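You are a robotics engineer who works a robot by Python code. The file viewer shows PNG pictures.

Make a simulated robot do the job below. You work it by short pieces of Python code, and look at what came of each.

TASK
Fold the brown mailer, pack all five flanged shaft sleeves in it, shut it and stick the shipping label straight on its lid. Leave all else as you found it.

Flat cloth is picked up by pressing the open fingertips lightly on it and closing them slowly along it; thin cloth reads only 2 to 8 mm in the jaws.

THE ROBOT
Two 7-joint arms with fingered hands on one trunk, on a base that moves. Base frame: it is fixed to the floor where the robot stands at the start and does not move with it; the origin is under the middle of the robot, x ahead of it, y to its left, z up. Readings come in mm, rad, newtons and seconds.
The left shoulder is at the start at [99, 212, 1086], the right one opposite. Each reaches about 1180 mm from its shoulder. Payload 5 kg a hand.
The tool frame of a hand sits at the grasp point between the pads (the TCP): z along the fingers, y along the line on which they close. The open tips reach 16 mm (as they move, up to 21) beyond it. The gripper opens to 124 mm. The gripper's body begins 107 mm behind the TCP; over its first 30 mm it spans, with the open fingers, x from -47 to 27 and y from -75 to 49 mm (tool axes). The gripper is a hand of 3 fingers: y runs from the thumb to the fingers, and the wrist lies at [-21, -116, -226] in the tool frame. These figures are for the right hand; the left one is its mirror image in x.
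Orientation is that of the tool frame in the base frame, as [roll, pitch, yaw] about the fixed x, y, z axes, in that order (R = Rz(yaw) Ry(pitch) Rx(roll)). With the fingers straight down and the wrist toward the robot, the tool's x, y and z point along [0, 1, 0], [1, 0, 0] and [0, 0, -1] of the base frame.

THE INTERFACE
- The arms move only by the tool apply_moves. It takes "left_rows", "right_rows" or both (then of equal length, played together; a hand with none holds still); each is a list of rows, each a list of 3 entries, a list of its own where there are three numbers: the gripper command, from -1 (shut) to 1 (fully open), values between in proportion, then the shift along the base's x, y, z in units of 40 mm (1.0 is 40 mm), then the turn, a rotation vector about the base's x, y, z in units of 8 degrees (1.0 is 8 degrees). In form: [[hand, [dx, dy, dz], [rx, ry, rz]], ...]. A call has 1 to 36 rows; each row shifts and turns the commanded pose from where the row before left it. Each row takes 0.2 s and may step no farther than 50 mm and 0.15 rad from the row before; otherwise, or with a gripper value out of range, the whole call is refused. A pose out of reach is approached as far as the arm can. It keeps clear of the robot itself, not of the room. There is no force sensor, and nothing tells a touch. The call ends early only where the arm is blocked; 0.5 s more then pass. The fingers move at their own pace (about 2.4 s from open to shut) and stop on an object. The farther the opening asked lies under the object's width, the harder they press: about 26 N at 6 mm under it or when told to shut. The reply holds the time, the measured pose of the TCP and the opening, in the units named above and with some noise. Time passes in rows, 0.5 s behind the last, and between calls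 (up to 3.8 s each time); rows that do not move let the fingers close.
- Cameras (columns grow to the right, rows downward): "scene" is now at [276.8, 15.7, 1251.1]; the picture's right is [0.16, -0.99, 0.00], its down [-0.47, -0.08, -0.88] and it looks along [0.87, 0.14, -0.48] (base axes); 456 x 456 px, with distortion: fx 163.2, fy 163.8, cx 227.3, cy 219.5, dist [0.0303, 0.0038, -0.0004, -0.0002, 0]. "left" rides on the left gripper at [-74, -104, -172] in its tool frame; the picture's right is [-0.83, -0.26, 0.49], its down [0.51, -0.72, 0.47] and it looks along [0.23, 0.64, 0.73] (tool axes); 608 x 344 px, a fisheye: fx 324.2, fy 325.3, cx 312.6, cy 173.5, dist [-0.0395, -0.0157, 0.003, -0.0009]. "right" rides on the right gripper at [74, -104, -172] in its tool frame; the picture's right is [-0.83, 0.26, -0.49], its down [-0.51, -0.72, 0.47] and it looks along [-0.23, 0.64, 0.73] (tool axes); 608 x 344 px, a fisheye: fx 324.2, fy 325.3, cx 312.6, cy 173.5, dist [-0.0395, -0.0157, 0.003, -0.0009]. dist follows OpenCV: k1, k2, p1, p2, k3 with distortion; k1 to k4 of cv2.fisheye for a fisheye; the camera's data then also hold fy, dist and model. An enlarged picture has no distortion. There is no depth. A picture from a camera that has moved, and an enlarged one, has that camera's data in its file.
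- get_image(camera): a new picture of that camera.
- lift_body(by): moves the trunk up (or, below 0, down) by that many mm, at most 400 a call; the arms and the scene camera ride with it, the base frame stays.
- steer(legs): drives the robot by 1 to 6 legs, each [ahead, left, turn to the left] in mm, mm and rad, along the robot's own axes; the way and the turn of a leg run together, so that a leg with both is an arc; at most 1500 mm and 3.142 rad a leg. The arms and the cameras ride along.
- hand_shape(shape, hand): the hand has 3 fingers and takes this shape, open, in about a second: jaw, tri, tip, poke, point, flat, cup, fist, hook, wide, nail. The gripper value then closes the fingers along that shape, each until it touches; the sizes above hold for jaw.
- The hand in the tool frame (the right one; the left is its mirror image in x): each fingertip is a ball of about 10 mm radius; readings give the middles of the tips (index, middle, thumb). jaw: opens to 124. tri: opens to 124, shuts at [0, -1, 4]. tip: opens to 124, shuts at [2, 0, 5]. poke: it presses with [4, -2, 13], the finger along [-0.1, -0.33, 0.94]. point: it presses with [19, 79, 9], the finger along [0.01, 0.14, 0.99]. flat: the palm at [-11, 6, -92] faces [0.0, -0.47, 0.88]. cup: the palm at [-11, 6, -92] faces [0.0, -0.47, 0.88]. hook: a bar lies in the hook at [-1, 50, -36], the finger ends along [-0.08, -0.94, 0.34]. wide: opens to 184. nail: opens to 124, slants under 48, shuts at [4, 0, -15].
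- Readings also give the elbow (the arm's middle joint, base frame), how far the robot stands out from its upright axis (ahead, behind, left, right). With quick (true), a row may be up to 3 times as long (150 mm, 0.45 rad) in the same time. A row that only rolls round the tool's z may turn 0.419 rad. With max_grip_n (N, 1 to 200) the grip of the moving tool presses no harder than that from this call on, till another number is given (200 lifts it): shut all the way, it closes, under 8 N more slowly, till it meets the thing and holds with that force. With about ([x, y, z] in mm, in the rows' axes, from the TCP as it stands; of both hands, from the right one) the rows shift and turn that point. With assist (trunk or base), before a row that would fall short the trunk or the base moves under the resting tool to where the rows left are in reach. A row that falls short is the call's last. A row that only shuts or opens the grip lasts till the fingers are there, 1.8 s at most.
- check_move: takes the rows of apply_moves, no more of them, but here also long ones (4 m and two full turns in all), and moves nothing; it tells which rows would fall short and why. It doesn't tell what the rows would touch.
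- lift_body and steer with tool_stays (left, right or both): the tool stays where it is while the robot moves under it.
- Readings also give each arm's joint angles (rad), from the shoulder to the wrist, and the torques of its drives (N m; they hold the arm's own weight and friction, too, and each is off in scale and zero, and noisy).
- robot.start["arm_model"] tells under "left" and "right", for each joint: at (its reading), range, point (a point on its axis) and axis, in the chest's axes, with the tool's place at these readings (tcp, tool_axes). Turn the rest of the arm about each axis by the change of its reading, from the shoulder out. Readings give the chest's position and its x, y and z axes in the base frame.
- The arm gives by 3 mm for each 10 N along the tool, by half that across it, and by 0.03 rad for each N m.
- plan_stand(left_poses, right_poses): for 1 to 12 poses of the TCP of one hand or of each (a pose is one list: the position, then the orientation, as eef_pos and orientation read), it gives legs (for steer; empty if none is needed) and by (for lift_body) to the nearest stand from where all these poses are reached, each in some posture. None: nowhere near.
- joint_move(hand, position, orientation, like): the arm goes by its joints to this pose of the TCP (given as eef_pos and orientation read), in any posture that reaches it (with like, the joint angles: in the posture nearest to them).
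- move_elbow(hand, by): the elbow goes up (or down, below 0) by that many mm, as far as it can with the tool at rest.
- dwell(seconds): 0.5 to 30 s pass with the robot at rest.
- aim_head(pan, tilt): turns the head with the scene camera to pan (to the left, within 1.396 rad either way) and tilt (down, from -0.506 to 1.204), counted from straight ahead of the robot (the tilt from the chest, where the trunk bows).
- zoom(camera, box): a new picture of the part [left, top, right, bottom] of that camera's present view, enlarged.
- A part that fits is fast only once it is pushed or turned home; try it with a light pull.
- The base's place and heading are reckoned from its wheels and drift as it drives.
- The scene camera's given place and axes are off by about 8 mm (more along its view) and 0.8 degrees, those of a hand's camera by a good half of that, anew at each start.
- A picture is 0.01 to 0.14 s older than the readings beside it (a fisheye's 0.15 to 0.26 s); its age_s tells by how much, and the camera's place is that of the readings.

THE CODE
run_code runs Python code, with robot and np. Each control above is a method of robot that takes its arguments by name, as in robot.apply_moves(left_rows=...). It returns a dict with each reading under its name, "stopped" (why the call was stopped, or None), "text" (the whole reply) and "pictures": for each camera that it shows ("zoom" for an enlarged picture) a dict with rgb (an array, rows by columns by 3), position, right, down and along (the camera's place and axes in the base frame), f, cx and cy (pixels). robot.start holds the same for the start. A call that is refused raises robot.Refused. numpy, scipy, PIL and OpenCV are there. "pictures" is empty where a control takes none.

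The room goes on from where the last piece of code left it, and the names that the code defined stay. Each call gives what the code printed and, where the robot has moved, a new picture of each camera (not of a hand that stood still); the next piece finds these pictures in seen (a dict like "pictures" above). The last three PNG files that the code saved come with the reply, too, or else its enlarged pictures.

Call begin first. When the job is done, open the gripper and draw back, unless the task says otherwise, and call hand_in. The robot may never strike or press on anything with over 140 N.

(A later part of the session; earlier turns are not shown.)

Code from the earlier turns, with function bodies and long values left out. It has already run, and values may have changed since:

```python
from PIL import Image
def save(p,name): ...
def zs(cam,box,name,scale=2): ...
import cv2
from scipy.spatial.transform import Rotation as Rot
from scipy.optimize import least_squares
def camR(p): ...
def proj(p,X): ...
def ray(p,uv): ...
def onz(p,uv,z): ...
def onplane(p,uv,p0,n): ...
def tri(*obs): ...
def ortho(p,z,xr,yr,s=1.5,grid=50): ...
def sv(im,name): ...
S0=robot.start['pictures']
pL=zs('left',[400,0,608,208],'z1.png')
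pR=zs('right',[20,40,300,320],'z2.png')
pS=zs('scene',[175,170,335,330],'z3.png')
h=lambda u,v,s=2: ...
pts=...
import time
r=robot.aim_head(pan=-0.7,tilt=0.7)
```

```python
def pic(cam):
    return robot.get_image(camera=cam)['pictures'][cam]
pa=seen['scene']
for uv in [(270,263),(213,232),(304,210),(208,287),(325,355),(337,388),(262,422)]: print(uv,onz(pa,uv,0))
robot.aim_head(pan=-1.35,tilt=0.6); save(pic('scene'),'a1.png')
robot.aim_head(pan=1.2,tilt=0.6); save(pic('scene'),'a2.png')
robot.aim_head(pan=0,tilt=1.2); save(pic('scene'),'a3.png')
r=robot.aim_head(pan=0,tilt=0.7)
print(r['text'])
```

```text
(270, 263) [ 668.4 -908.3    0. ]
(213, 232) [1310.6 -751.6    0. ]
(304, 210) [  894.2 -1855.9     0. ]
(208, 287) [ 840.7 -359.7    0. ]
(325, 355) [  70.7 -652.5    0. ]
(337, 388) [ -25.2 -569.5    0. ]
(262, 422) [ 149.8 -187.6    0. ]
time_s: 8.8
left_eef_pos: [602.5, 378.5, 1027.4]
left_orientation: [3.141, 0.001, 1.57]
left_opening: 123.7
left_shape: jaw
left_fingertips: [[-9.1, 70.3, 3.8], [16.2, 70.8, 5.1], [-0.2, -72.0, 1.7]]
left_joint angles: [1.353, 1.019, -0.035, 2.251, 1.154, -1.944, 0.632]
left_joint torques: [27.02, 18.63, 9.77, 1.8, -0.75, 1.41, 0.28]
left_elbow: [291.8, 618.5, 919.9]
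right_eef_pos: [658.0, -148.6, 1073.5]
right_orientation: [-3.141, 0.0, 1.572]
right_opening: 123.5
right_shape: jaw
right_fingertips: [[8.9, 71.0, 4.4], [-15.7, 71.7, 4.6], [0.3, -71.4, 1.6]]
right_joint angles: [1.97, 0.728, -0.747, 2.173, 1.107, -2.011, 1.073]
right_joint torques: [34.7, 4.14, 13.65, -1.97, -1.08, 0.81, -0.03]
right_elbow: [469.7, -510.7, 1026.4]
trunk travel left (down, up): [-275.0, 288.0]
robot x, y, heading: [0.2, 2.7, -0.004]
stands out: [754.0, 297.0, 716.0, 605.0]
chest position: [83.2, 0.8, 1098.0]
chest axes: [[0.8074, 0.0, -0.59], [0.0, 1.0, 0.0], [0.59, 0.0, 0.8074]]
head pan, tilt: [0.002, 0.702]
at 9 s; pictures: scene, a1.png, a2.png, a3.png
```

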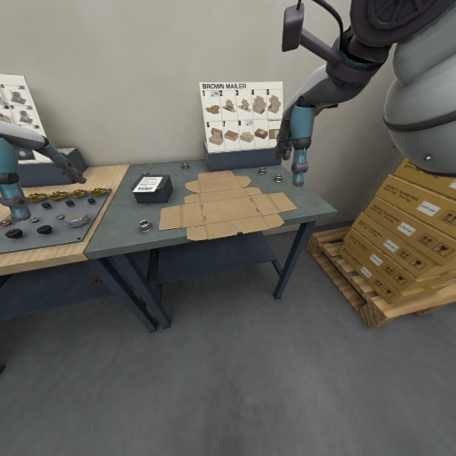

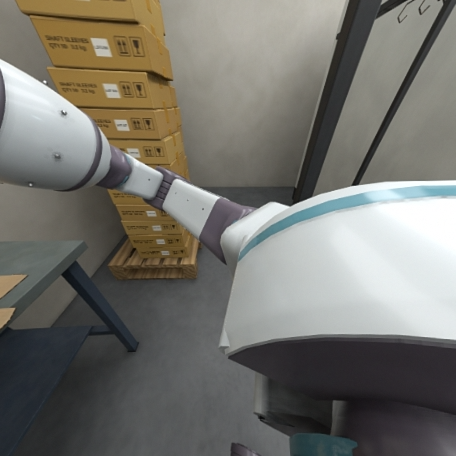

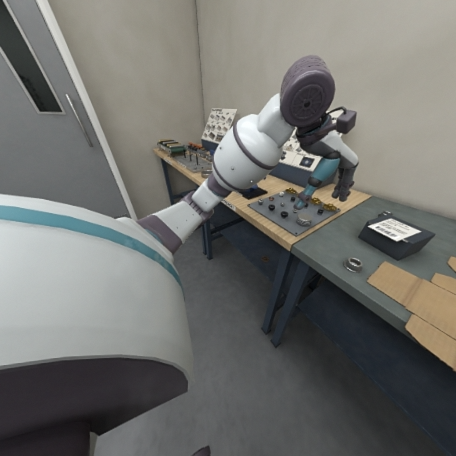

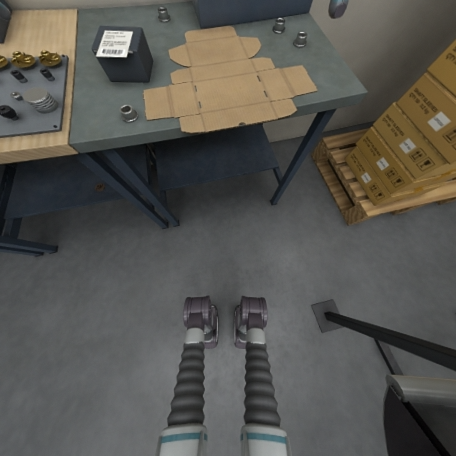

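```python
AM=robot.start['arm_model']
def fk(side,q,chest=None):
    m=AM[side]; R=np.eye(3); t=np.zeros(3); P=[];A=[]
    for i in range(7):
        a=np.array(m['axis'][i]);a=a/np.linalg.norm(a); p=np.array(m['point'][i])
        P.append(R@p+t);A.append(R@a)
        Ri=Rot.from_rotvec(a*(q[i]-m['at'][i])).as_matrix()
        t=t+R@(p-Ri@p); R=R@Ri
    T=Rot.from_matrix(np.array(m['tool_axes']).T).as_matrix()
    pos=R@np.array(m['tcp'])+t; Rt=R@T; P=np.array(P);A=np.array(A)
    if chest is not None:
        c,C=chest; pos=C@pos+c; Rt=C@Rt; P=P@C.T+c; A=A@C.T
    return pos,Rt,P,A
def chest_of(r): return np.array(r['chest position']),np.array(r['chest axes']).T
r0=robot.start
for s in ('left','right'):
    p,R,P,A=fk(s,r0[s+'_joint angles'],chest_of(r0)); print(p,Rot.from_matrix(R).as_euler('xyz'),P)
r=robot.lift_body(by=150); print(r['text'])
```

```text
[ 603.6  378.3 1027.2] [3.1 0.  1.6] [[  99.3  128.7 1086.2]
 [  99.3  212.5 1086.2]
 [ 149.1  334.7 1029.7]
 [ 292.7  619.3  921. ]
 [ 373.5  564.9 1029.4]
 [ 487.8  399.8 1252.7]
 [ 520.9  399.8 1208.7]]
[ 658.1 -148.2 1072.8] [-3.1  0.   1.6] [[  99.3 -127.2 1086.2]
 [  99.3 -210.9 1086.2]
 [ 203.6 -306.4 1061.6]
 [ 468.7 -511.1 1026. ]
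 [ 515.4 -408.1 1118.2]
 [ 542.4 -169.3 1298.3]
 [ 575.4 -169.4 1254.4]]
time_s: 11.2
left_eef_pos: [604.9, 377.7, 1176.0]
left_orientation: [-3.14, -0.003, 1.57]
left_opening: 123.7
left_shape: jaw
left_fingertips: [[-9.1, 70.3, 3.8], [16.2, 70.8, 5.1], [-0.2, -72.0, 1.7]]
left_joint angles: [1.307, 1.112, -0.209, 2.192, 1.19, -1.822, 0.661]
left_joint torques: [28.2, 17.33, 11.47, 1.47, -0.63, 1.3, 0.29]
left_elbow: [256.8, 635.3, 1111.0]
right_eef_pos: [658.6, -149.4, 1221.3]
right_orientation: [-3.138, 0.0, 1.569]
right_opening: 123.5
right_shape: jaw
right_fingertips: [[8.9, 71.0, 4.4], [-15.7, 71.7, 4.6], [0.3, -71.4, 1.6]]
right_joint angles: [1.812, 0.696, -0.737, 2.108, 1.063, -2.005, 1.016]
right_joint torques: [36.85, 4.72, 14.89, -0.26, -0.98, 0.97, 0.07]
right_elbow: [450.4, -502.8, 1165.7]
trunk travel left (down, up): [-425.0, 138.0]
robot x, y, heading: [0.3, 2.7, -0.004]
stands out: [754.0, 261.0, 734.0, 593.0]
chest position: [56.7, -0.7, 1241.2]
chest axes: [[0.8848, 0.0, -0.4659], [0.0, 1.0, 0.0], [0.4659, 0.0, 0.8848]]
head pan, tilt: [0.002, 0.702]
at 11 s; pictures: scene, right, left
```

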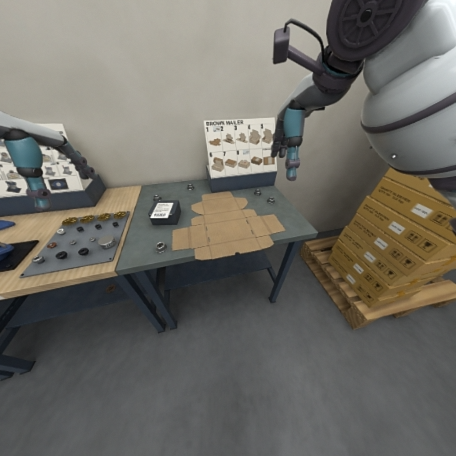

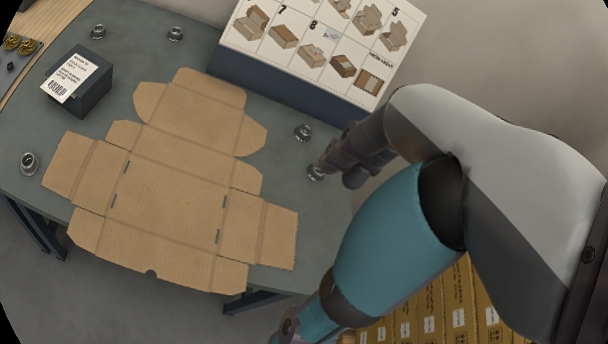

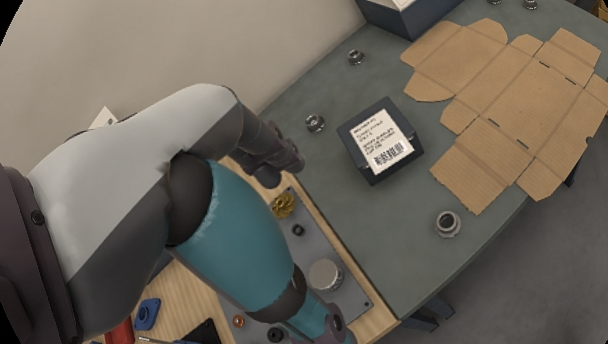

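```python
D=np.deg2rad
R0=np.array([[0,1,0],[1,0,0],[0,0,-1.]]).T
def Rz(a): return Rot.from_euler('z',a,degrees=True).as_matrix()
def Ry(a): return Rot.from_euler('y',a,degrees=True).as_matrix()
def Rx(a): return Rot.from_euler('x',a,degrees=True).as_matrix()
def ori(yaw,pitch=0,roll=0):
    # heading yaw (tool y), pitch>0: fingers point ahead; roll>0: fingers point to the left of heading
    return Rz(yaw)@Rx(roll)@Ry(-pitch)@R0
def ik(side,pos,R,chest,q0,iters=60,margin=0.03):
    lo,hi=np.array(AM[side]['range']).T; lo=lo+margin; hi=hi-margin; q=np.clip(np.array(q0,float),lo,hi)
    for it in range(iters):
        p,Rt,P,A=fk(side,q,chest)
        e=np.r_[pos-p,Rot.from_matrix(R@Rt.T).as_rotvec()*300]
        if np.linalg.norm(e)<0.3: break
        J=np.vstack([np.cross(A,p-P).T,A.T*300]); free=np.ones(7,bool)
        for k in range(3):
            Jf=J*free; dq=Jf.T@np.linalg.solve(Jf@Jf.T+100*np.eye(6),e)
            bad=((q<=lo+1e-6)&(dq<0))|((q>=hi-1e-6)&(dq>0))
            if not bad.any(): break
            free&=~bad
        n=np.abs(dq).max()
        if n>0.3: dq*=0.3/n
        q=np.clip(q+dq,lo,hi)
    return q,np.linalg.norm(e)
ch=chest_of(r)
def stand(dx,dy,th,ch): return (Rz(th)@ch[0]+[dx,dy,0],Rz(th)@ch[1])
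qn=r['right_joint angles']
import itertools
t0=time.time()
for dist in (600,700,800):
    print('dist',dist)
    for pitch in (-30,0,30,60,90):
        row=''
        for yaw in (-90,-60,-30,0,30,60,90,120,150):
            q,e=ik('right',np.array([dist,-60,880.]),ori(yaw,pitch),ch,qn,iters=40)
            row+=' ok ' if e<1 else '%4d'%min(e,999)
        print(pitch,row)
print(time.time()-t0)
```

```text
dist 600
-30  ok  ok  ok  ok  ok  ok  ok  ok  ok 
0   27 ok  ok  ok  ok  ok  ok  ok  ok 
30   21   3 ok  ok  ok  ok  ok  ok  ok 
60   88  66  80 ok  ok  ok  ok  ok    3
90  226 204 ok  ok  ok  ok  ok  ok   57
dist 700
-30  ok  ok  ok  ok  ok  ok  ok  ok  ok 
0  ok  ok  ok  ok  ok  ok  ok  ok  ok 
30  ok  ok  ok  ok  ok  ok  ok  ok  ok 
60   98  61 ok  ok  ok  ok  ok  ok   56
90  260 210 ok  ok  ok  ok  ok  ok  100
dist 800
-30  ok  ok  ok  ok  ok  ok  ok  ok  ok 
0  ok  ok  ok  ok  ok  ok  ok  ok  ok 
30  ok  ok  ok  ok  ok  ok  ok  ok   31
60   99  39 ok  ok  ok  ok  ok   13 113
90  116  84 ok  ok  ok  ok  ok   53 150
1.2939298152923584
at 11 s; pictures: none, as the robot has not moved
```

```python
r=robot.steer(legs=[[100,-180,0],[0,0,0.243]]); print(r['text'])
robot.aim_head(pan=0,tilt=0.55)
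```

```text
time_s: 14.4
left_eef_pos: [593.6, 332.8, 1176.9]
left_orientation: [-3.139, -0.004, 1.82]
left_opening: 123.7
left_shape: jaw
left_fingertips: [[-9.1, 70.3, 3.8], [16.2, 70.8, 5.1], [-0.2, -72.0, 1.7]]
left_joint angles: [1.307, 1.114, -0.208, 2.194, 1.19, -1.822, 0.663]
left_joint torques: [27.09, 17.35, 11.95, 0.88, -0.82, 1.32, 0.26]
left_elbow: [193.0, 501.5, 1105.1]
right_eef_pos: [775.1, -163.1, 1222.2]
right_orientation: [-3.141, -0.002, 1.817]
right_opening: 123.5
right_shape: jaw
right_fingertips: [[8.9, 71.0, 4.4], [-15.7, 71.7, 4.6], [0.3, -71.4, 1.6]]
right_joint angles: [1.815, 0.696, -0.735, 2.107, 1.063, -2.007, 1.016]
right_joint torques: [37.06, 3.08, 13.59, -0.35, -0.89, 1.0, 0.02]
right_elbow: [659.2, -551.8, 1167.2]
trunk travel left (down, up): [-427.0, 137.0]
robot x, y, heading: [95.5, -178.5, 0.249]
stands out: [754.0, 261.0, 733.0, 594.0]
chest position: [155.3, -167.8, 1242.0]
chest axes: [[0.8576, 0.2174, -0.4661], [-0.2452, 0.9695, 0.0011], [0.4521, 0.1133, 0.8847]]
head pan, tilt: [0.002, 0.702]
at 16 s; pictures: scene, right, left
```

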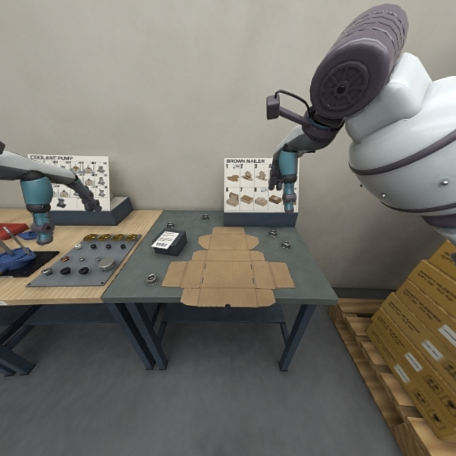

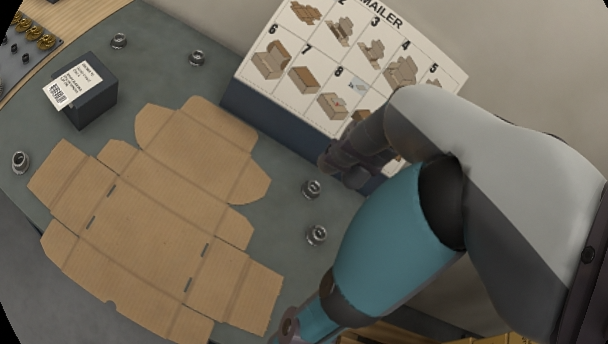

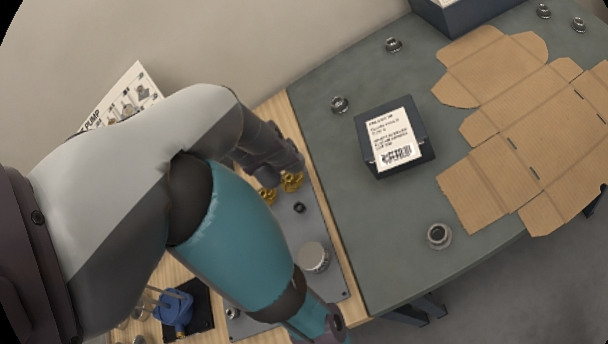

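```python
TH=13.9; WO=np.array([799.,-11,0]); WR=Rz(TH)
toW=lambda p:(np.asarray(p,float)-WO)@WR
toB=lambda p:np.asarray(p,float)@WR.T+WO
def picW(p):
    q=dict(p); q['position']=toW(p['position'])
    for k in ('right','down','along'): q[k]=np.asarray(p[k],float)@WR
    return q
SIDE={'L':'left','R':'right'}
class St: pass
st=St(); st.last=None; st.cmd={}; st.grip={'L':1.,'R':1.}; st.log=[]
def meas(s,r=None):
    r=r or st.last; n=SIDE[s]
    return toW(r[n+'_eef_pos']), WR.T@Rot.from_euler('xyz',r[n+'_orientation']).as_matrix()
def tips(s,r=None):
    r=r or st.last; p,R=meas(s,r); return np.array(r[SIDE[s]+'_fingertips'])@R.T+p
def sync(r=None,sides='LR'):
    if r is not None: st.last=r
    for s in sides: st.cmd[s]=meas(s)
def ypr(R):
    M=R@R0.T; a=Rot.from_matrix(M).as_euler('ZXY',degrees=True); return np.array([a[0],-a[2],a[1]])
def rep(sides='LR'):
    r=st.last
    for s in sides:
        p,R=meas(s); pc,Rc=st.cmd[s]; n=SIDE[s]
        print(s,r[n+'_shape'],'p',p,'ypr',ypr(R),'err',p-pc,'rerr',np.rad2deg(Rot.from_matrix(R@Rc.T).as_rotvec()),'open',r[n+'_opening'],'elb',toW(r[n+'_elbow']))
        print('   q',[round(a,2) for a in r[n+'_joint angles']],'tau',r[n+'_joint torques'])
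def mkrows(keys,step=25,rstep=6,minrows=1):
    # keys: dict side->list of (pos,R,grip) keyframes
    sides=list(keys); K=len(keys[sides[0]]); cur={s:(st.cmd[s][0].copy(),st.cmd[s][1].copy(),st.grip[s]) for s in sides}
    rows={s:[] for s in sides}; poses={s:[] for s in sides}
    for k in range(K):
        tg={};n=minrows
        for s in sides:
            kf=tuple(keys[s][k])+(None,)*3; p,R,g=kf[:3]
            p=cur[s][0] if p is None else np.array(p,float); R=cur[s][1] if R is None else R; g=cur[s][2] if g is None else g
            rv=Rot.from_matrix(R@cur[s][1].T).as_rotvec(); tg[s]=(p,R,g,rv)
            n=max(n,int(np.ceil(np.linalg.norm(p-cur[s][0])/step-1e-6)),int(np.ceil(np.rad2deg(np.linalg.norm(rv))/rstep-1e-6)))
        for s in sides:
            p,R,g,rv=tg[s]; p0,Ra,g0=cur[s]
            for i in range(n):
                gi=g0+(g-g0)*(i+1)/n
                rows[s].append([float(np.clip(gi,-1,1)),(WR@(p-p0)/n/40).tolist(),(WR@np.rad2deg(rv)/n/8).tolist()])
                poses[s].append((p0+(p-p0)*(i+1)/n,Rot.from_rotvec(rv*(i+1)/n).as_matrix()@Ra,gi))
            cur[s]=(p,R,g)
    return rows,poses
def chk(step=40,rstep=8,**keys):
    rows,poses=mkrows(keys,step,rstep)
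    r=robot.check_move(**{SIDE[s]+'_rows':rows[s][:36] for s in rows}); print(r['text']); return r
def go(step=25,rstep=6,minrows=1,grip_n=None,quiet=False,**keys):
    rows,poses=mkrows(keys,step,rstep,minrows); N=len(next(iter(rows.values())))
    for a in range(0,N,36):
        kw={SIDE[s]+'_rows':rows[s][a:a+36] for s in rows}
        if grip_n: kw['max_grip_n']=grip_n
        r=robot.apply_moves(**kw); st.last=r
        for s in rows:
            p,R,g=poses[s][min(a+36,N)-1]; st.cmd[s]=(p,R); st.grip[s]=g
        st.log.append(r['text'])
        extra=[l for l in r['text'].split('\n') if not l.startswith(('time_s','left_','right_','trunk travel','robot x','stands out','chest ','head pan'))]
        if extra: print('NOTE',extra)
        if r['stopped']:
            print('STOPPED',r['stopped']); rep(''.join(rows)); sync(sides=''.join(rows)); raise RuntimeError('stopped')
    if not quiet: rep(''.join(rows))
    return r
def gopen(mm): return float(np.clip(mm/62.-1,-1,1))
def P(cam): return picW(pic(cam))
def Z(cam,box,name=None,scale=2):
    r=robot.zoom(camera=cam,box=[int(b) for b in box]); p=picW(r['pictures']['zoom'])
    if name:
        im=Image.fromarray(np.asarray(p['rgb']).astype('uint8'))
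        if scale!=1: im=im.resize((int(im.width*scale),int(im.height*scale)),Image.LANCZOS)
        im.save(name)
    return p
def ZA(cam,X,half,name=None,scale=2):
    p=P(cam); u,v=proj(p,X)[0]; H,Wd=p['rgb'].shape[:2]; half=int(min(half,H//2))
    u=int(np.clip(u,half,Wd-half)); v=int(np.clip(v,half,H-half))
    return Z(cam,[u-half,v-half,u+half,v+half],name,scale)
r=robot.dwell(seconds=0.5); sync(r); rep()
chk(L=[([-20,200,1080],ori(0,0))],R=[([-20,-200,1080],ori(0,0))])
go(L=[([-20,200,1080],ori(0,0))],R=[([-20,-200,1080],ori(0,0))])
```

```text
L jaw p [-118.2  386.  1177.2] ypr [ 0.3 -0.   0.2] err [0. 0. 0.] rerr [0. 0. 0.] open 123.7 elb [-466.2  644.7 1107.3]
   q [1.31, 1.11, -0.21, 2.19, 1.19, -1.82, 0.66] tau [27.27, 17.45, 11.31, 1.33, -0.68, 1.37, 0.3]
R jaw p [ -60.6 -140.3 1221.9] ypr [ 0.3 -0.   0. ] err [0. 0. 0.] rerr [0. 0. 0.] open 123.5 elb [-267.2 -489.5 1164.6]
   q [1.81, 0.7, -0.73, 2.11, 1.06, -2.0, 1.02] tau [36.18, 4.64, 15.08, 0.0, -1.01, 0.87, 0.05]
every row is in reach
left fingertips at the last pose, as now bent (base frame): [[803.0, 186.0, 1076.0], [797.0, 210.0, 1074.0], [662.0, 160.0, 1078.0]]
right fingertips at the last pose, as now bent (base frame): [[895.0, -184.0, 1077.0], [902.0, -208.0, 1076.0], [759.0, -227.0, 1079.0]]
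NOTE ["left joints allow a turn about the tool's z of: [3.84, -2.269]", "right joints allow a turn about the tool's z of: [2.269, -3.84]"]
L jaw p [ -20.3  199.9 1079.9] ypr [ 0.3 -0.   0.2] err [-0.3 -0.1 -0.1] rerr [0.2 0.  0.3] open 123.7 elb [-332.2  533.3 1065.6]
   q [1.49, 0.77, -0.68, 2.11, 0.84, -1.8, 0.87] tau [37.99, 7.53, 12.83, 4.26, -0.97, 1.22, 0.35]
R jaw p [ -18.8 -200.  1079.6] ypr [-0.3 -0.3 -0.1] err [ 1.2 -0.  -0.4] rerr [-0.1  0.3 -0.3] open 123.5 elb [-349.8 -573.4 1148. ]
   q [1.7, 0.94, -0.97, 2.11, 0.98, -1.61, 0.99] tau [33.93, 7.72, 17.04, 1.44, -1.03, 0.87, 0.01]
at 19 s; pictures: scene, right, left
```

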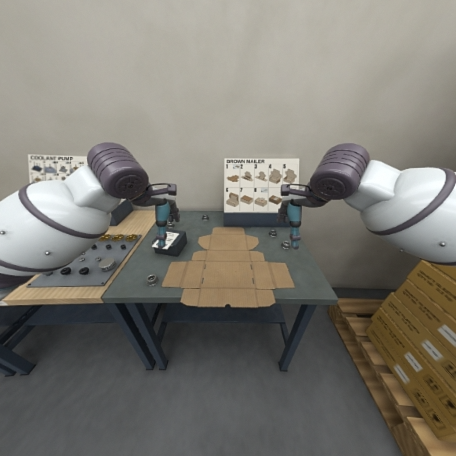

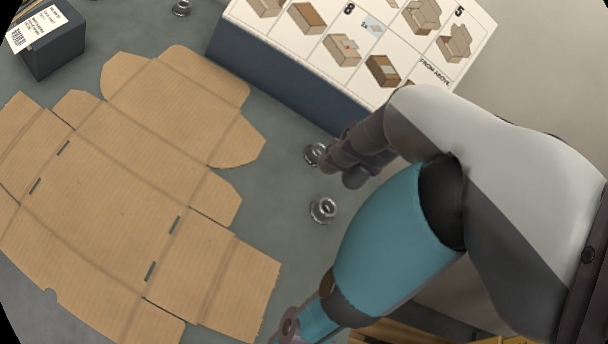

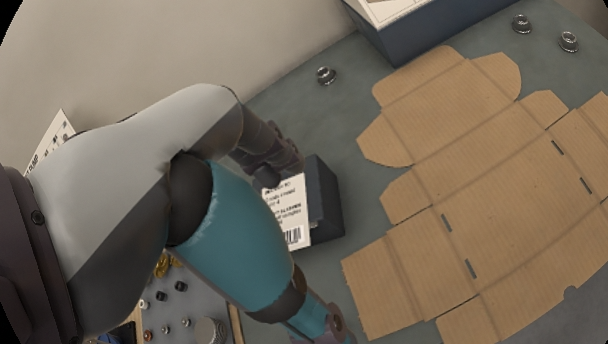

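```python
pl=ZA('left',[60,20,840],172); pr=ZA('right',[60,0,840],172); ps=ZA('scene',[60,0,840],65)
for p,n in ((pl,'o1.png'),(pr,'o2.png'),(ps,'o3.png')): sv(ortho(p,840,(-170,370),(-290,290),2),n)
```

```text
at 19 s; pictures: o1.png, o2.png, o3.png
```

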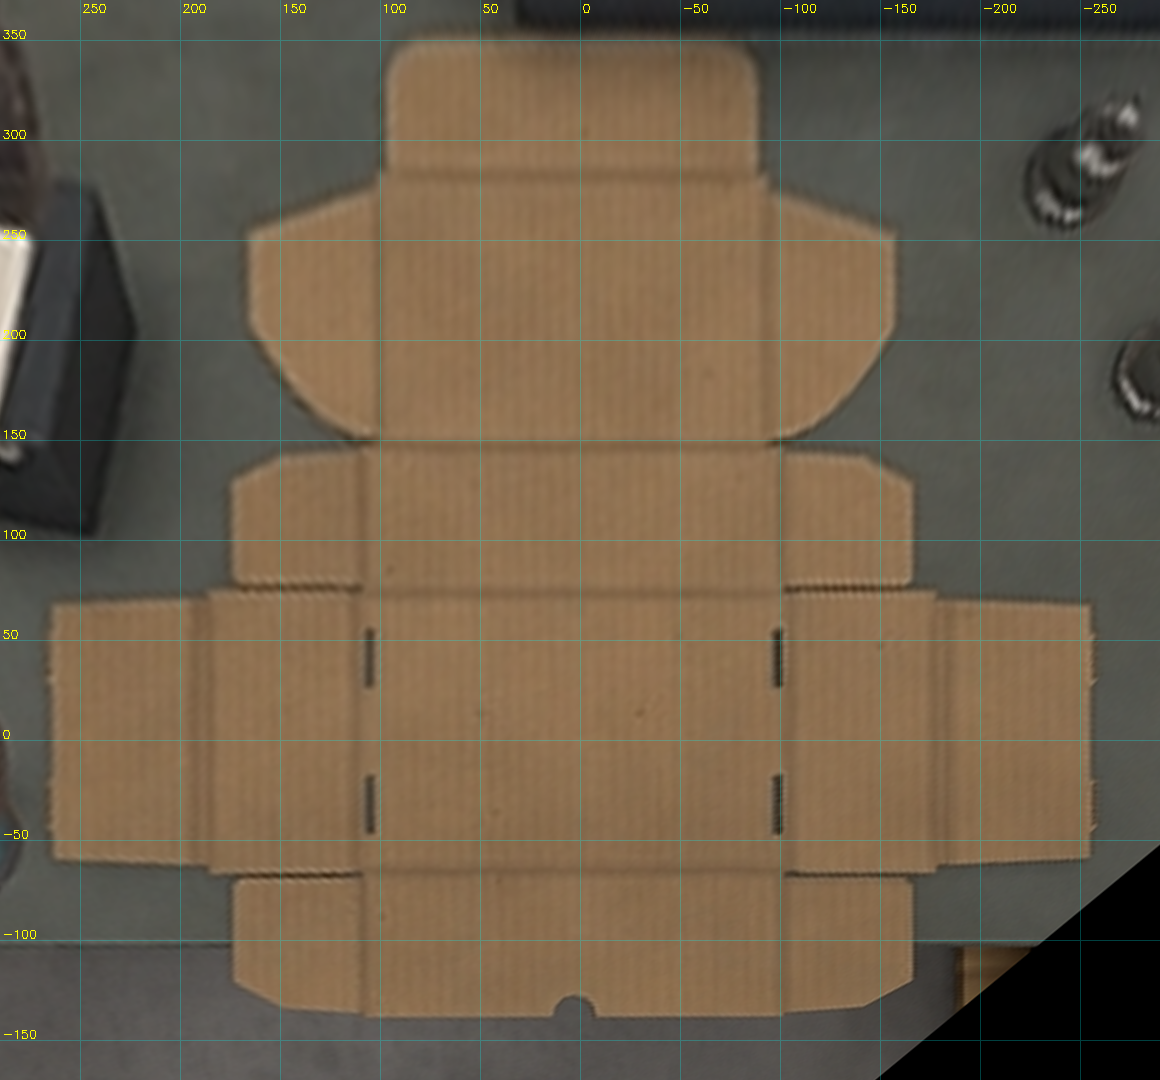

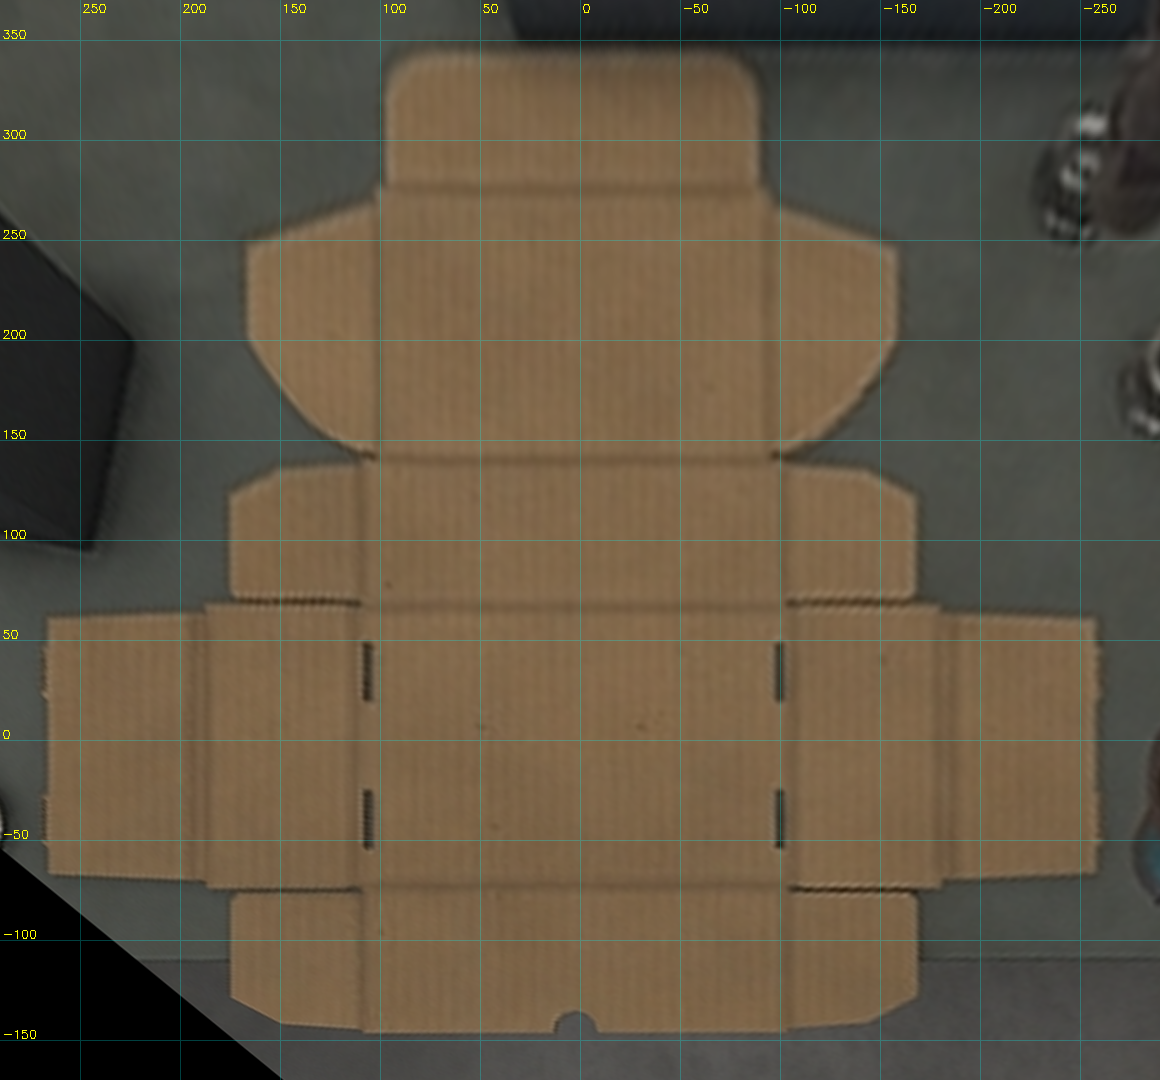

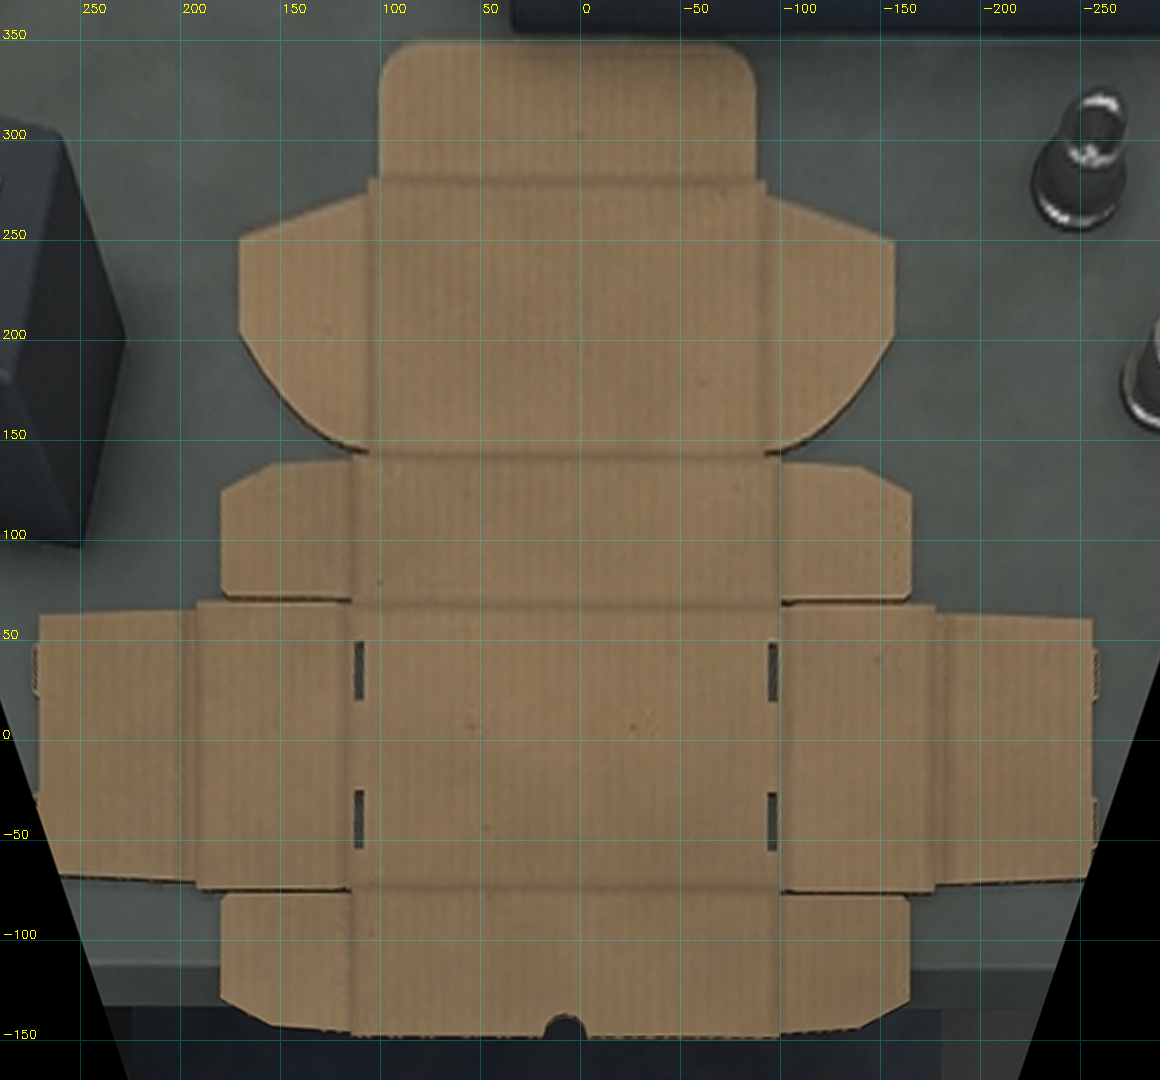

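```python
views=[('left',pl),('right',pr),('scene',ps)]
def mir(p,yaw,pitch,roll): return ([p[0],-p[1],p[2]],ori(-yaw,pitch,-roll))
cal=[([0,-130,960],0,0,0),([60,-120,980],-25,-15,0),([20,-170,960],35,0,0),([-40,-170,930],25,30,0),([-110,-150,960],-10,20,10),([80,-200,1050],10,-10,-10)]
for p,y,pi,ro in cal:
    go(R=[(p,ori(y,pi,ro))],L=[mir(p,y,pi,ro)],quiet=True,step=35,rstep=8)
    st.last=robot.dwell(seconds=0.6)
    for c in ('left','right'):
        views.append((c,ZA(c,[30,0,840],172))); views.append((c,P(c)))
go(R=[([-20,-230,1060],ori(0))],L=[([-20,230,1060],ori(0))])
for pan,tilt in ((0.3,0.3),(-0.3,0.7),(0,0.45)):
    robot.aim_head(pan=pan,tilt=tilt); robot.dwell(seconds=0.5); views.append(('scene',ZA('scene',[60,0,840],65)))
print(len(views))
```

```text
NOTE ["left joints allow a turn about the tool's z of: [4.014, -1.745]", "right joints allow a turn about the tool's z of: [2.094, -4.014]"]
NOTE ["left joints allow a turn about the tool's z of: [3.84, -2.094]", "right joints allow a turn about the tool's z of: [2.094, -3.84]"]
NOTE ["left joints allow a turn about the tool's z of: [3.316, -2.618]", "right joints allow a turn about the tool's z of: [2.618, -3.316]"]
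NOTE ["left joints allow a turn about the tool's z of: [4.538, -2.269]", "right joints allow a turn about the tool's z of: [1.571, -0.524]"]
NOTE ["left joints allow a turn about the tool's z of: [5.236, -1.222]", "right joints allow a turn about the tool's z of: [0.349, -4.887]"]
NOTE ["left joints allow a turn about the tool's z of: [2.793, -2.618]", "right joints allow a turn about the tool's z of: [2.618, -2.793]"]
NOTE ["left joints allow a turn about the tool's z of: [3.84, -2.269]", "right joints allow a turn about the tool's z of: [2.269, -3.84]"]
R jaw p [ -20.3 -230.7 1059.8] ypr [ 0.1 -0.   0.2] err [-0.3 -0.7 -0.2] rerr [0.2 0.  0.1] open 123.9 elb [-365.9 -559.7 1066.1]
   q [1.43, 0.89, -0.66, 2.12, 0.88, -1.7, 0.84] tau [33.58, 12.2, 15.06, 4.51, -0.7, 1.03, 0.0]
L jaw p [ -20.2  230.7 1059. ] ypr [-0.1  0.2 -0.1] err [-0.2  0.7 -1. ] rerr [-0.1 -0.2 -0.1] open 123.8 elb [-354.9  542.1 1031.7]
   q [1.37, 0.78, -0.56, 2.12, 0.81, -1.78, 0.78] tau [36.21, 9.02, 11.77, 5.21, -0.85, 1.41, 0.25]
30
at 41 s; pictures: scene, right, left, 090_zoom.png, 094_zoom.png, 098_zoom.png
```

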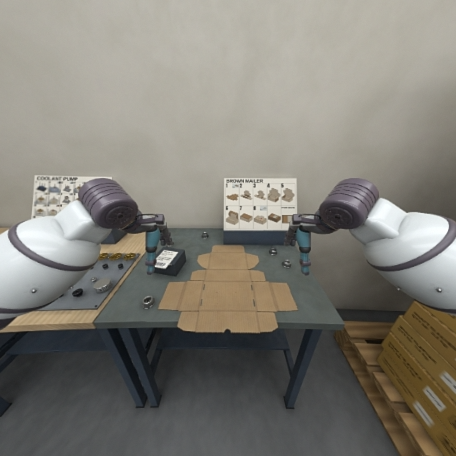

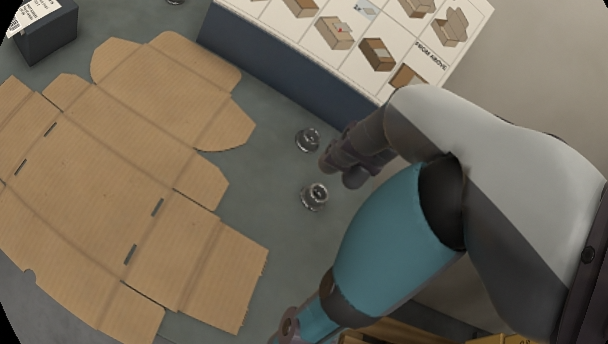

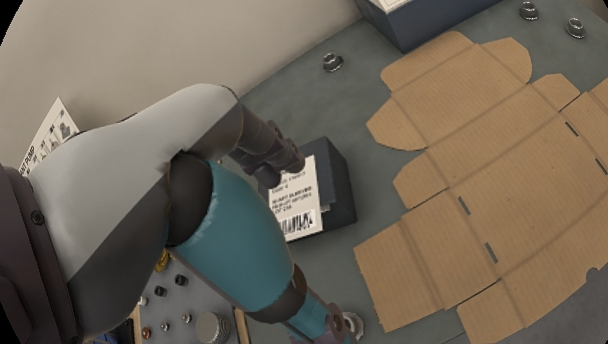

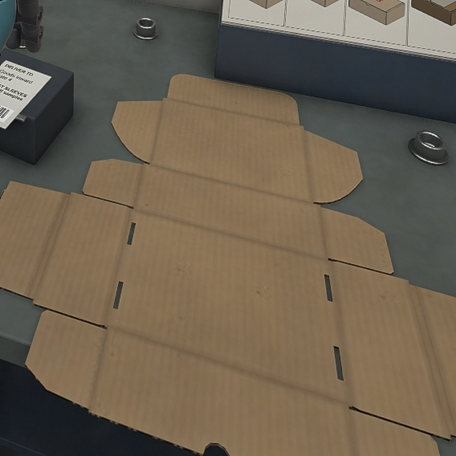

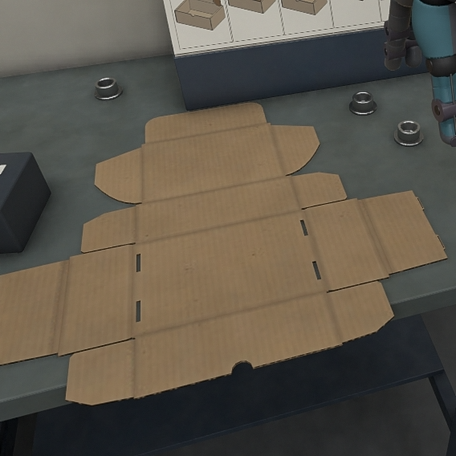

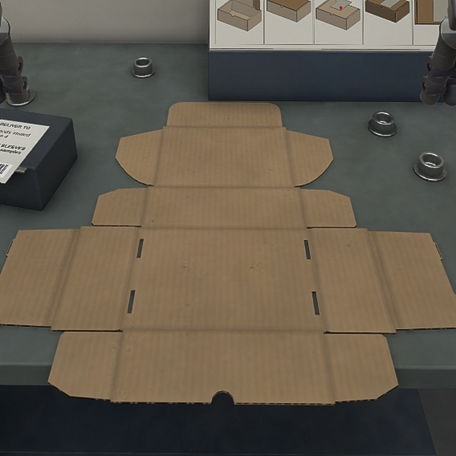

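```python
XR=(-180,380);YR=(-300,300);SC=2
def feat(p):
    im=ortho(p,840,XR,YR,SC,grid=0).astype('float32'); return cv2.GaussianBlur(im[...,0]-im[...,2],(0,0),1.0)
def px(x,y): return int(round((YR[1]-y)*SC)),int(round((XR[1]-x)*SC))
F={'sLB':(35,110.5),'sLF':(-39.5,110.5),'sRB':(34,-96),'sRF':(-41,-96),'notch':(-140,7.5),'eLF':(-131,180),'eRF':(-131,-165),'eLB':(125,179.5),'eRB':(123,-165.5),
'dL':(250,170),'dR':(249,-157),'tL':(342,94),'tR':(342,-82),'fLB':(63,270),'fRB':(60.5,-256),'nL':(143,125),'nR':(142,-115),'jL':(-76,182),'jR':(-77,-167),'kL':(70,183),'kR':(68,-168),'lL':(276,103),'lR':(276,-90)}
ref=feat(views[2][1]); obs=[]; hw=36
for vi,(c,p) in enumerate(views):
    f=feat(p); n=0
    for k,(x,y) in F.items():
        u,v=px(x,y); T=ref[v-hw:v+hw+1,u-hw:u+hw+1]; m=26
        if v-hw-m<0 or u-hw-m<0: continue
        Wn=f[v-hw-m:v+hw+m+1,u-hw-m:u+hw+m+1]
        if Wn.shape!=(2*(hw+m)+1,)*2: continue
        res=cv2.matchTemplate(Wn,T,cv2.TM_CCOEFF_NORMED); _,mx,_,(a,b)=cv2.minMaxLoc(res)
        if mx<(0.8 if k[0]=='s' else 0.93) or not(0<a<2*m and 0<b<2*m): continue
        da=(res[b,a-1]-res[b,a+1])/(2*(res[b,a-1]-2*mx+res[b,a+1])); db=(res[b-1,a]-res[b+1,a])/(2*(res[b-1,a]-2*mx+res[b+1,a]))
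        X=np.array([XR[1]-(v+b+db-m)/SC,YR[1]-(u+a+da-m)/SC,840.]); d=X-p['position']; obs.append((vi,k,camR(p)@(d/np.linalg.norm(d)))); n+=1
    print(vi,c,n,end='; ')
names=list(F); cams=['left','right','scene']
CR=[camR(p) for c,p in views]
def resid(x):
    C=x[:18].reshape(3,6); Xs=x[18:18+3*len(names)].reshape(-1,3); V=x[18+3*len(names):].reshape(-1,6); out=[]
    Rs=[];Os=[]
    for vi,(c,p) in enumerate(views):
        e=C[cams.index(c)]+V[vi]; Rs.append(CR[vi].T@Rot.from_rotvec(D(e[3:])).as_matrix()); Os.append(p['position']+CR[vi].T@e[:3])
    for vi,k,dc in obs:
        d=Rs[vi]@dc; w=Xs[names.index(k)]-Os[vi]; out.append((w-d*(w@d))/0.5)
    out=np.concatenate(out)
    return np.r_[out,(C/np.array([[3,3,3,.4,.4,.4]]*2+[[6,6,8,.7,.7,.7]])).ravel(),(V/[.5,.5,.5,.1,.1,.1]).ravel(),(Xs[:,2]-Xs[:,2].mean())/2]
x0=np.r_[np.zeros(18),np.array([[*F[k],840] for k in names]).ravel(),np.zeros(6*len(views))]
sol=least_squares(resid,x0,loss='soft_l1',max_nfev=15); x=sol.x
CAL=dict(zip(cams,x[:18].reshape(3,6))); print(); print({k:np.round(v,2).tolist() for k,v in CAL.items()})
for k,X in zip(names,x[18:18+3*len(names)].reshape(-1,3)): print(k,X)
print(np.sqrt(np.mean(resid(x)[:3*len(obs)]**2))*.5, np.std(x[18+3*len(names):].reshape(-1,6),0)*10)
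```

```text
0 left 22; 1 right 22; 2 scene 22; 3 left 21; 4 left 18; 5 right 19; 6 right 16; 7 left 20; 8 left 14; 9 right 19; 10 right 15; 11 left 18; 12 left 18; 13 right 18; 14 right 19; 15 left 14; 16 left 15; 17 right 18; 18 right 20; 19 left 21; 20 left 18; 21 right 20; 22 right 19; 23 left 20; 24 left 16; 25 right 20; 26 right 17; 27 scene 19; 28 scene 22; 29 scene 22; 
{'left': [-4.16, 3.73, -6.43, -0.1, 0.07, 0.1], 'right': [-3.87, -1.61, -2.14, 0.06, 0.39, 0.23], 'scene': [1.46, -1.12, 1.94, -0.07, -0.05, 0.04]}
sLB [ 35.3 109.5 840.3]
sLF [-38.6 109.4 840.4]
sRB [ 34.8 -96.8 839.4]
sRF [-39.7 -97.1 839.6]
notch [-137.5    5.9  839.4]
eLF [-129.8  178.7  840.9]
eRF [-129.3 -165.4  839.9]
eLB [124.4 178.3 841.2]
eRB [ 123.2 -165.8  839.5]
dL [249.1 169.3 840.6]
dR [ 248.2 -157.   839.5]
tL [341.2  93.7 840.1]
tR [340.8 -82.1 839.6]
fLB [ 63. 270. 840.]
fRB [  60.9 -255.5  839.5]
nL [143.  123.9 840.2]
nR [ 142.3 -115.1  839.1]
jL [-74.8 180.3 841. ]
jR [ -74.9 -167.3  839.9]
kL [ 69.8 181.8 840.9]
kR [  68.6 -168.4  839.4]
lL [275.7 102.9 839.6]
lR [275.6 -90.3 839. ]
0.4272051581044538 [4.5 4.1 9.8 1.6 2.3 0.7]
at 41 s; pictures: none, as the robot has not moved
```

```python
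def corr(p,c):
    q=dict(p); M=camR(p); e=CAL[c]; Rn=M.T@Rot.from_rotvec(D(e[3:])).as_matrix()
    q['position']=p['position']+M.T@e[:3]; q['right'],q['down'],q['along']=Rn.T; return q
def P(cam): return corr(picW(pic(cam)),cam)
def Z(cam,box,name=None,scale=2):
    r=robot.zoom(camera=cam,box=[int(b) for b in box]); p=corr(picW(r['pictures']['zoom']),cam)
    if name:
        im=Image.fromarray(np.asarray(p['rgb']).astype('uint8'))
        if scale!=1: im=im.resize((int(im.width*scale),int(im.height*scale)),Image.LANCZOS)
        im.save(name)
    return p
def shape(s,name):
    r=robot.hand_shape(shape=name,hand=SIDE[s]); st.last=r; st.grip[s]=1.; return r
def toolview(cam,s,half=45,ax='x',off=0,sc=2):
    p0,R=meas(s); p=ZA(cam,p0+R@[0,0,-70],half)
    a=np.arange(-150,150,1/sc); b=np.arange(-230,40,1/sc); A,B=np.meshgrid(a,b)
    T=np.stack([np.full(A.size,off),A.ravel(),B.ravel()],1) if ax=='x' else np.stack([A.ravel(),np.full(A.size,off),B.ravel()],1)
    uv=proj(p,T@R.T+p0).reshape(A.shape+(2,)).astype('float32')
    im=cv2.remap(np.asarray(p['rgb']).astype('uint8'),uv[...,0],uv[...,1],cv2.INTER_CUBIC); im=np.clip(im*1.4,0,255).astype('uint8'); ov=im.copy()
    for v in range(-150,150,25):
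        cv2.line(ov,(int((v+150)*sc),0),(int((v+150)*sc),im.shape[0]),(0,255,255),1)
        if v%50==0: cv2.putText(im,str(v),(int((v+150)*sc),12),0,.4,(255,255,0),1);cv2.putText(ov,str(v),(int((v+150)*sc),12),0,.4,(255,255,0),1)
    for v in range(-225,40,25):
        cv2.line(ov,(0,int((v+230)*sc)),(im.shape[1],int((v+230)*sc)),(0,255,255),1)
        if v%50==0: cv2.putText(im,str(v),(0,int((v+230)*sc)),0,.4,(255,255,0),1);cv2.putText(ov,str(v),(0,int((v+230)*sc)),0,.4,(255,255,0),1)
    im=cv2.addWeighted(im,.8,ov,.2,0)
    for t in st.last[SIDE[s]+'_fingertips']: cv2.circle(im,(int((t[1 if ax=='x' else 0]+150)*sc),int((t[2]+230)*sc)),2,(255,0,0),-1)
    return im
print(P('scene')['position'])
go(L=[([-60,330,1060],ori(0))],quiet=True)
go(R=[([0,-40,1080],ori(90,0,-30))])
sv(toolview('scene','R',50),'t1.png')
```

```text
[-477.1    4.9 1412.3]
NOTE ["left joints allow a turn about the tool's z of: [3.84, -2.094]"]
NOTE ["right joints allow a turn about the tool's z of: [2.967, -2.967]"]
R jaw p [   3.3  -39.2 1080.5] ypr [ 89.8   0.1 -29.9] err [3.3 0.8 0.5] rerr [ 0.1  0.1 -0.2] open 123.9 elb [-296.4 -491.9 1075.9]
   q [1.58, 0.7, -0.84, 2.0, 1.28, -1.28, -0.63] tau [36.49, 7.0, 15.93, 4.59, 0.0, 1.46, -0.03]
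at 47 s; pictures: scene, right, left, t1.png
```

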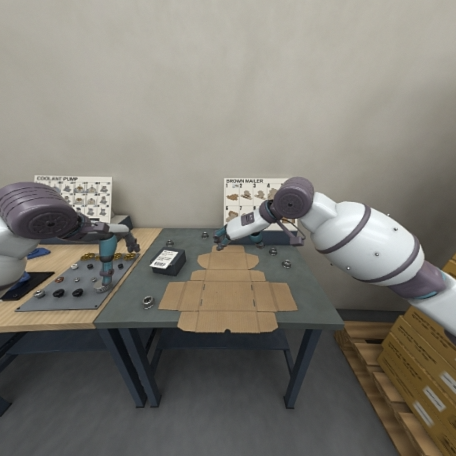

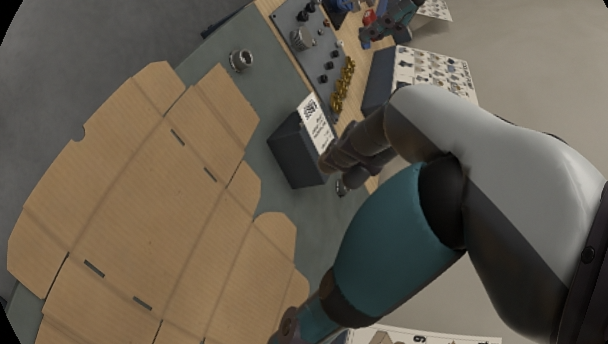

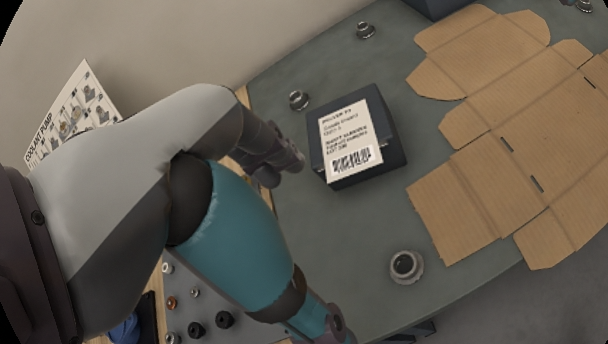

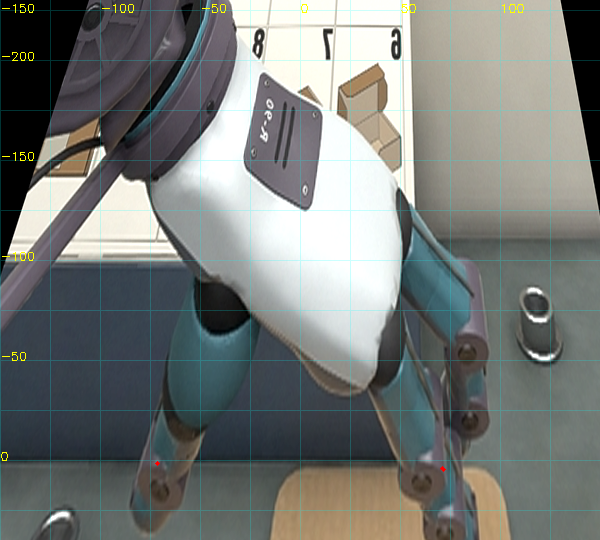

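```python
go(R=[([0,-20,1060],ori(90,0,30))])
ims=[toolview('scene','R',50)]
def grip(s,g,n=None,quiet=True):
    kw={SIDE[s]+'_rows':[[float(g),[0,0,0],[0,0,0]]]}
    if n: kw['max_grip_n']=n
    r=robot.apply_moves(**kw); st.last=r; st.grip[s]=g
    if not quiet: print(r[SIDE[s]+'_opening'],r[SIDE[s]+'_fingertips'],r['stopped'])
    return r
grip('R',-1); grip('R',-1,quiet=False); ims.append(toolview('scene','R',50))
for sh in ('poke','point'):
    r=shape('R',sh); print(sh,r['right_fingertips']); ims.append(toolview('scene','R',50))
sv(np.vstack([np.hstack(ims[:2]),np.hstack(ims[2:])]),'t1.png')
ims=[]
shape('R','nail'); grip('R',gopen(46));grip('R',gopen(46),quiet=False); ims.append(toolview('scene','R',50)); grip('R',-1,quiet=False); ims.append(toolview('scene','R',50))
shape('R','tip'); grip('R',-1);grip('R',-1,quiet=False); ims.append(toolview('scene','R',50))
r=shape('R','flat'); print(r['right_fingertips']); ims.append(toolview('scene','R',50))
sv(np.vstack([np.hstack(ims[:2]),np.hstack(ims[2:])]),'t2.png')
```

```text
NOTE ["right joints allow a turn about the tool's z of: [3.316, -0.873]"]
R jaw p [   1.2  -21.6 1061.5] ypr [89.8 -0.2 30.1] err [ 1.2 -1.6  1.5] rerr [-0.2  0.1 -0.1] open 123.9 elb [-212.9 -370.5 1095.9]
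   q [1.7, 0.41, -0.89, 1.28, 1.9, -1.78, -0.47] tau [47.51, 3.28, 14.53, 7.66, 1.21, 0.64, 0.08]
32.8 [[8.6, 64.6, 5.4], [-15.8, 5.7, 5.0], [0.8, -14.4, 4.6]] None
poke [[2.9, 9.1, 5.7], [-12.5, -2.9, -55.8], [12.5, 0.1, -46.3]]
point [[17.8, 74.4, 2.4], [-14.2, -8.7, -66.6], [24.2, 40.1, -30.9]]
45.0 [[2.9, 33.3, -15.2], [-13.2, -3.6, -55.8], [3.3, -34.1, -16.1]] None
0.0 [[7.1, 6.8, -13.8], [-13.2, -3.6, -55.8], [2.8, -11.1, -15.8]] None
83.5 [[0.1, 55.1, 7.5], [-13.2, -5.2, -57.0], [-0.1, -35.3, 4.7]] None
[[13.9, 116.6, -26.1], [-15.2, 122.5, -16.0], [56.7, 65.1, -55.6]]
at 75 s; pictures: scene, right, t1.png, t2.png
```

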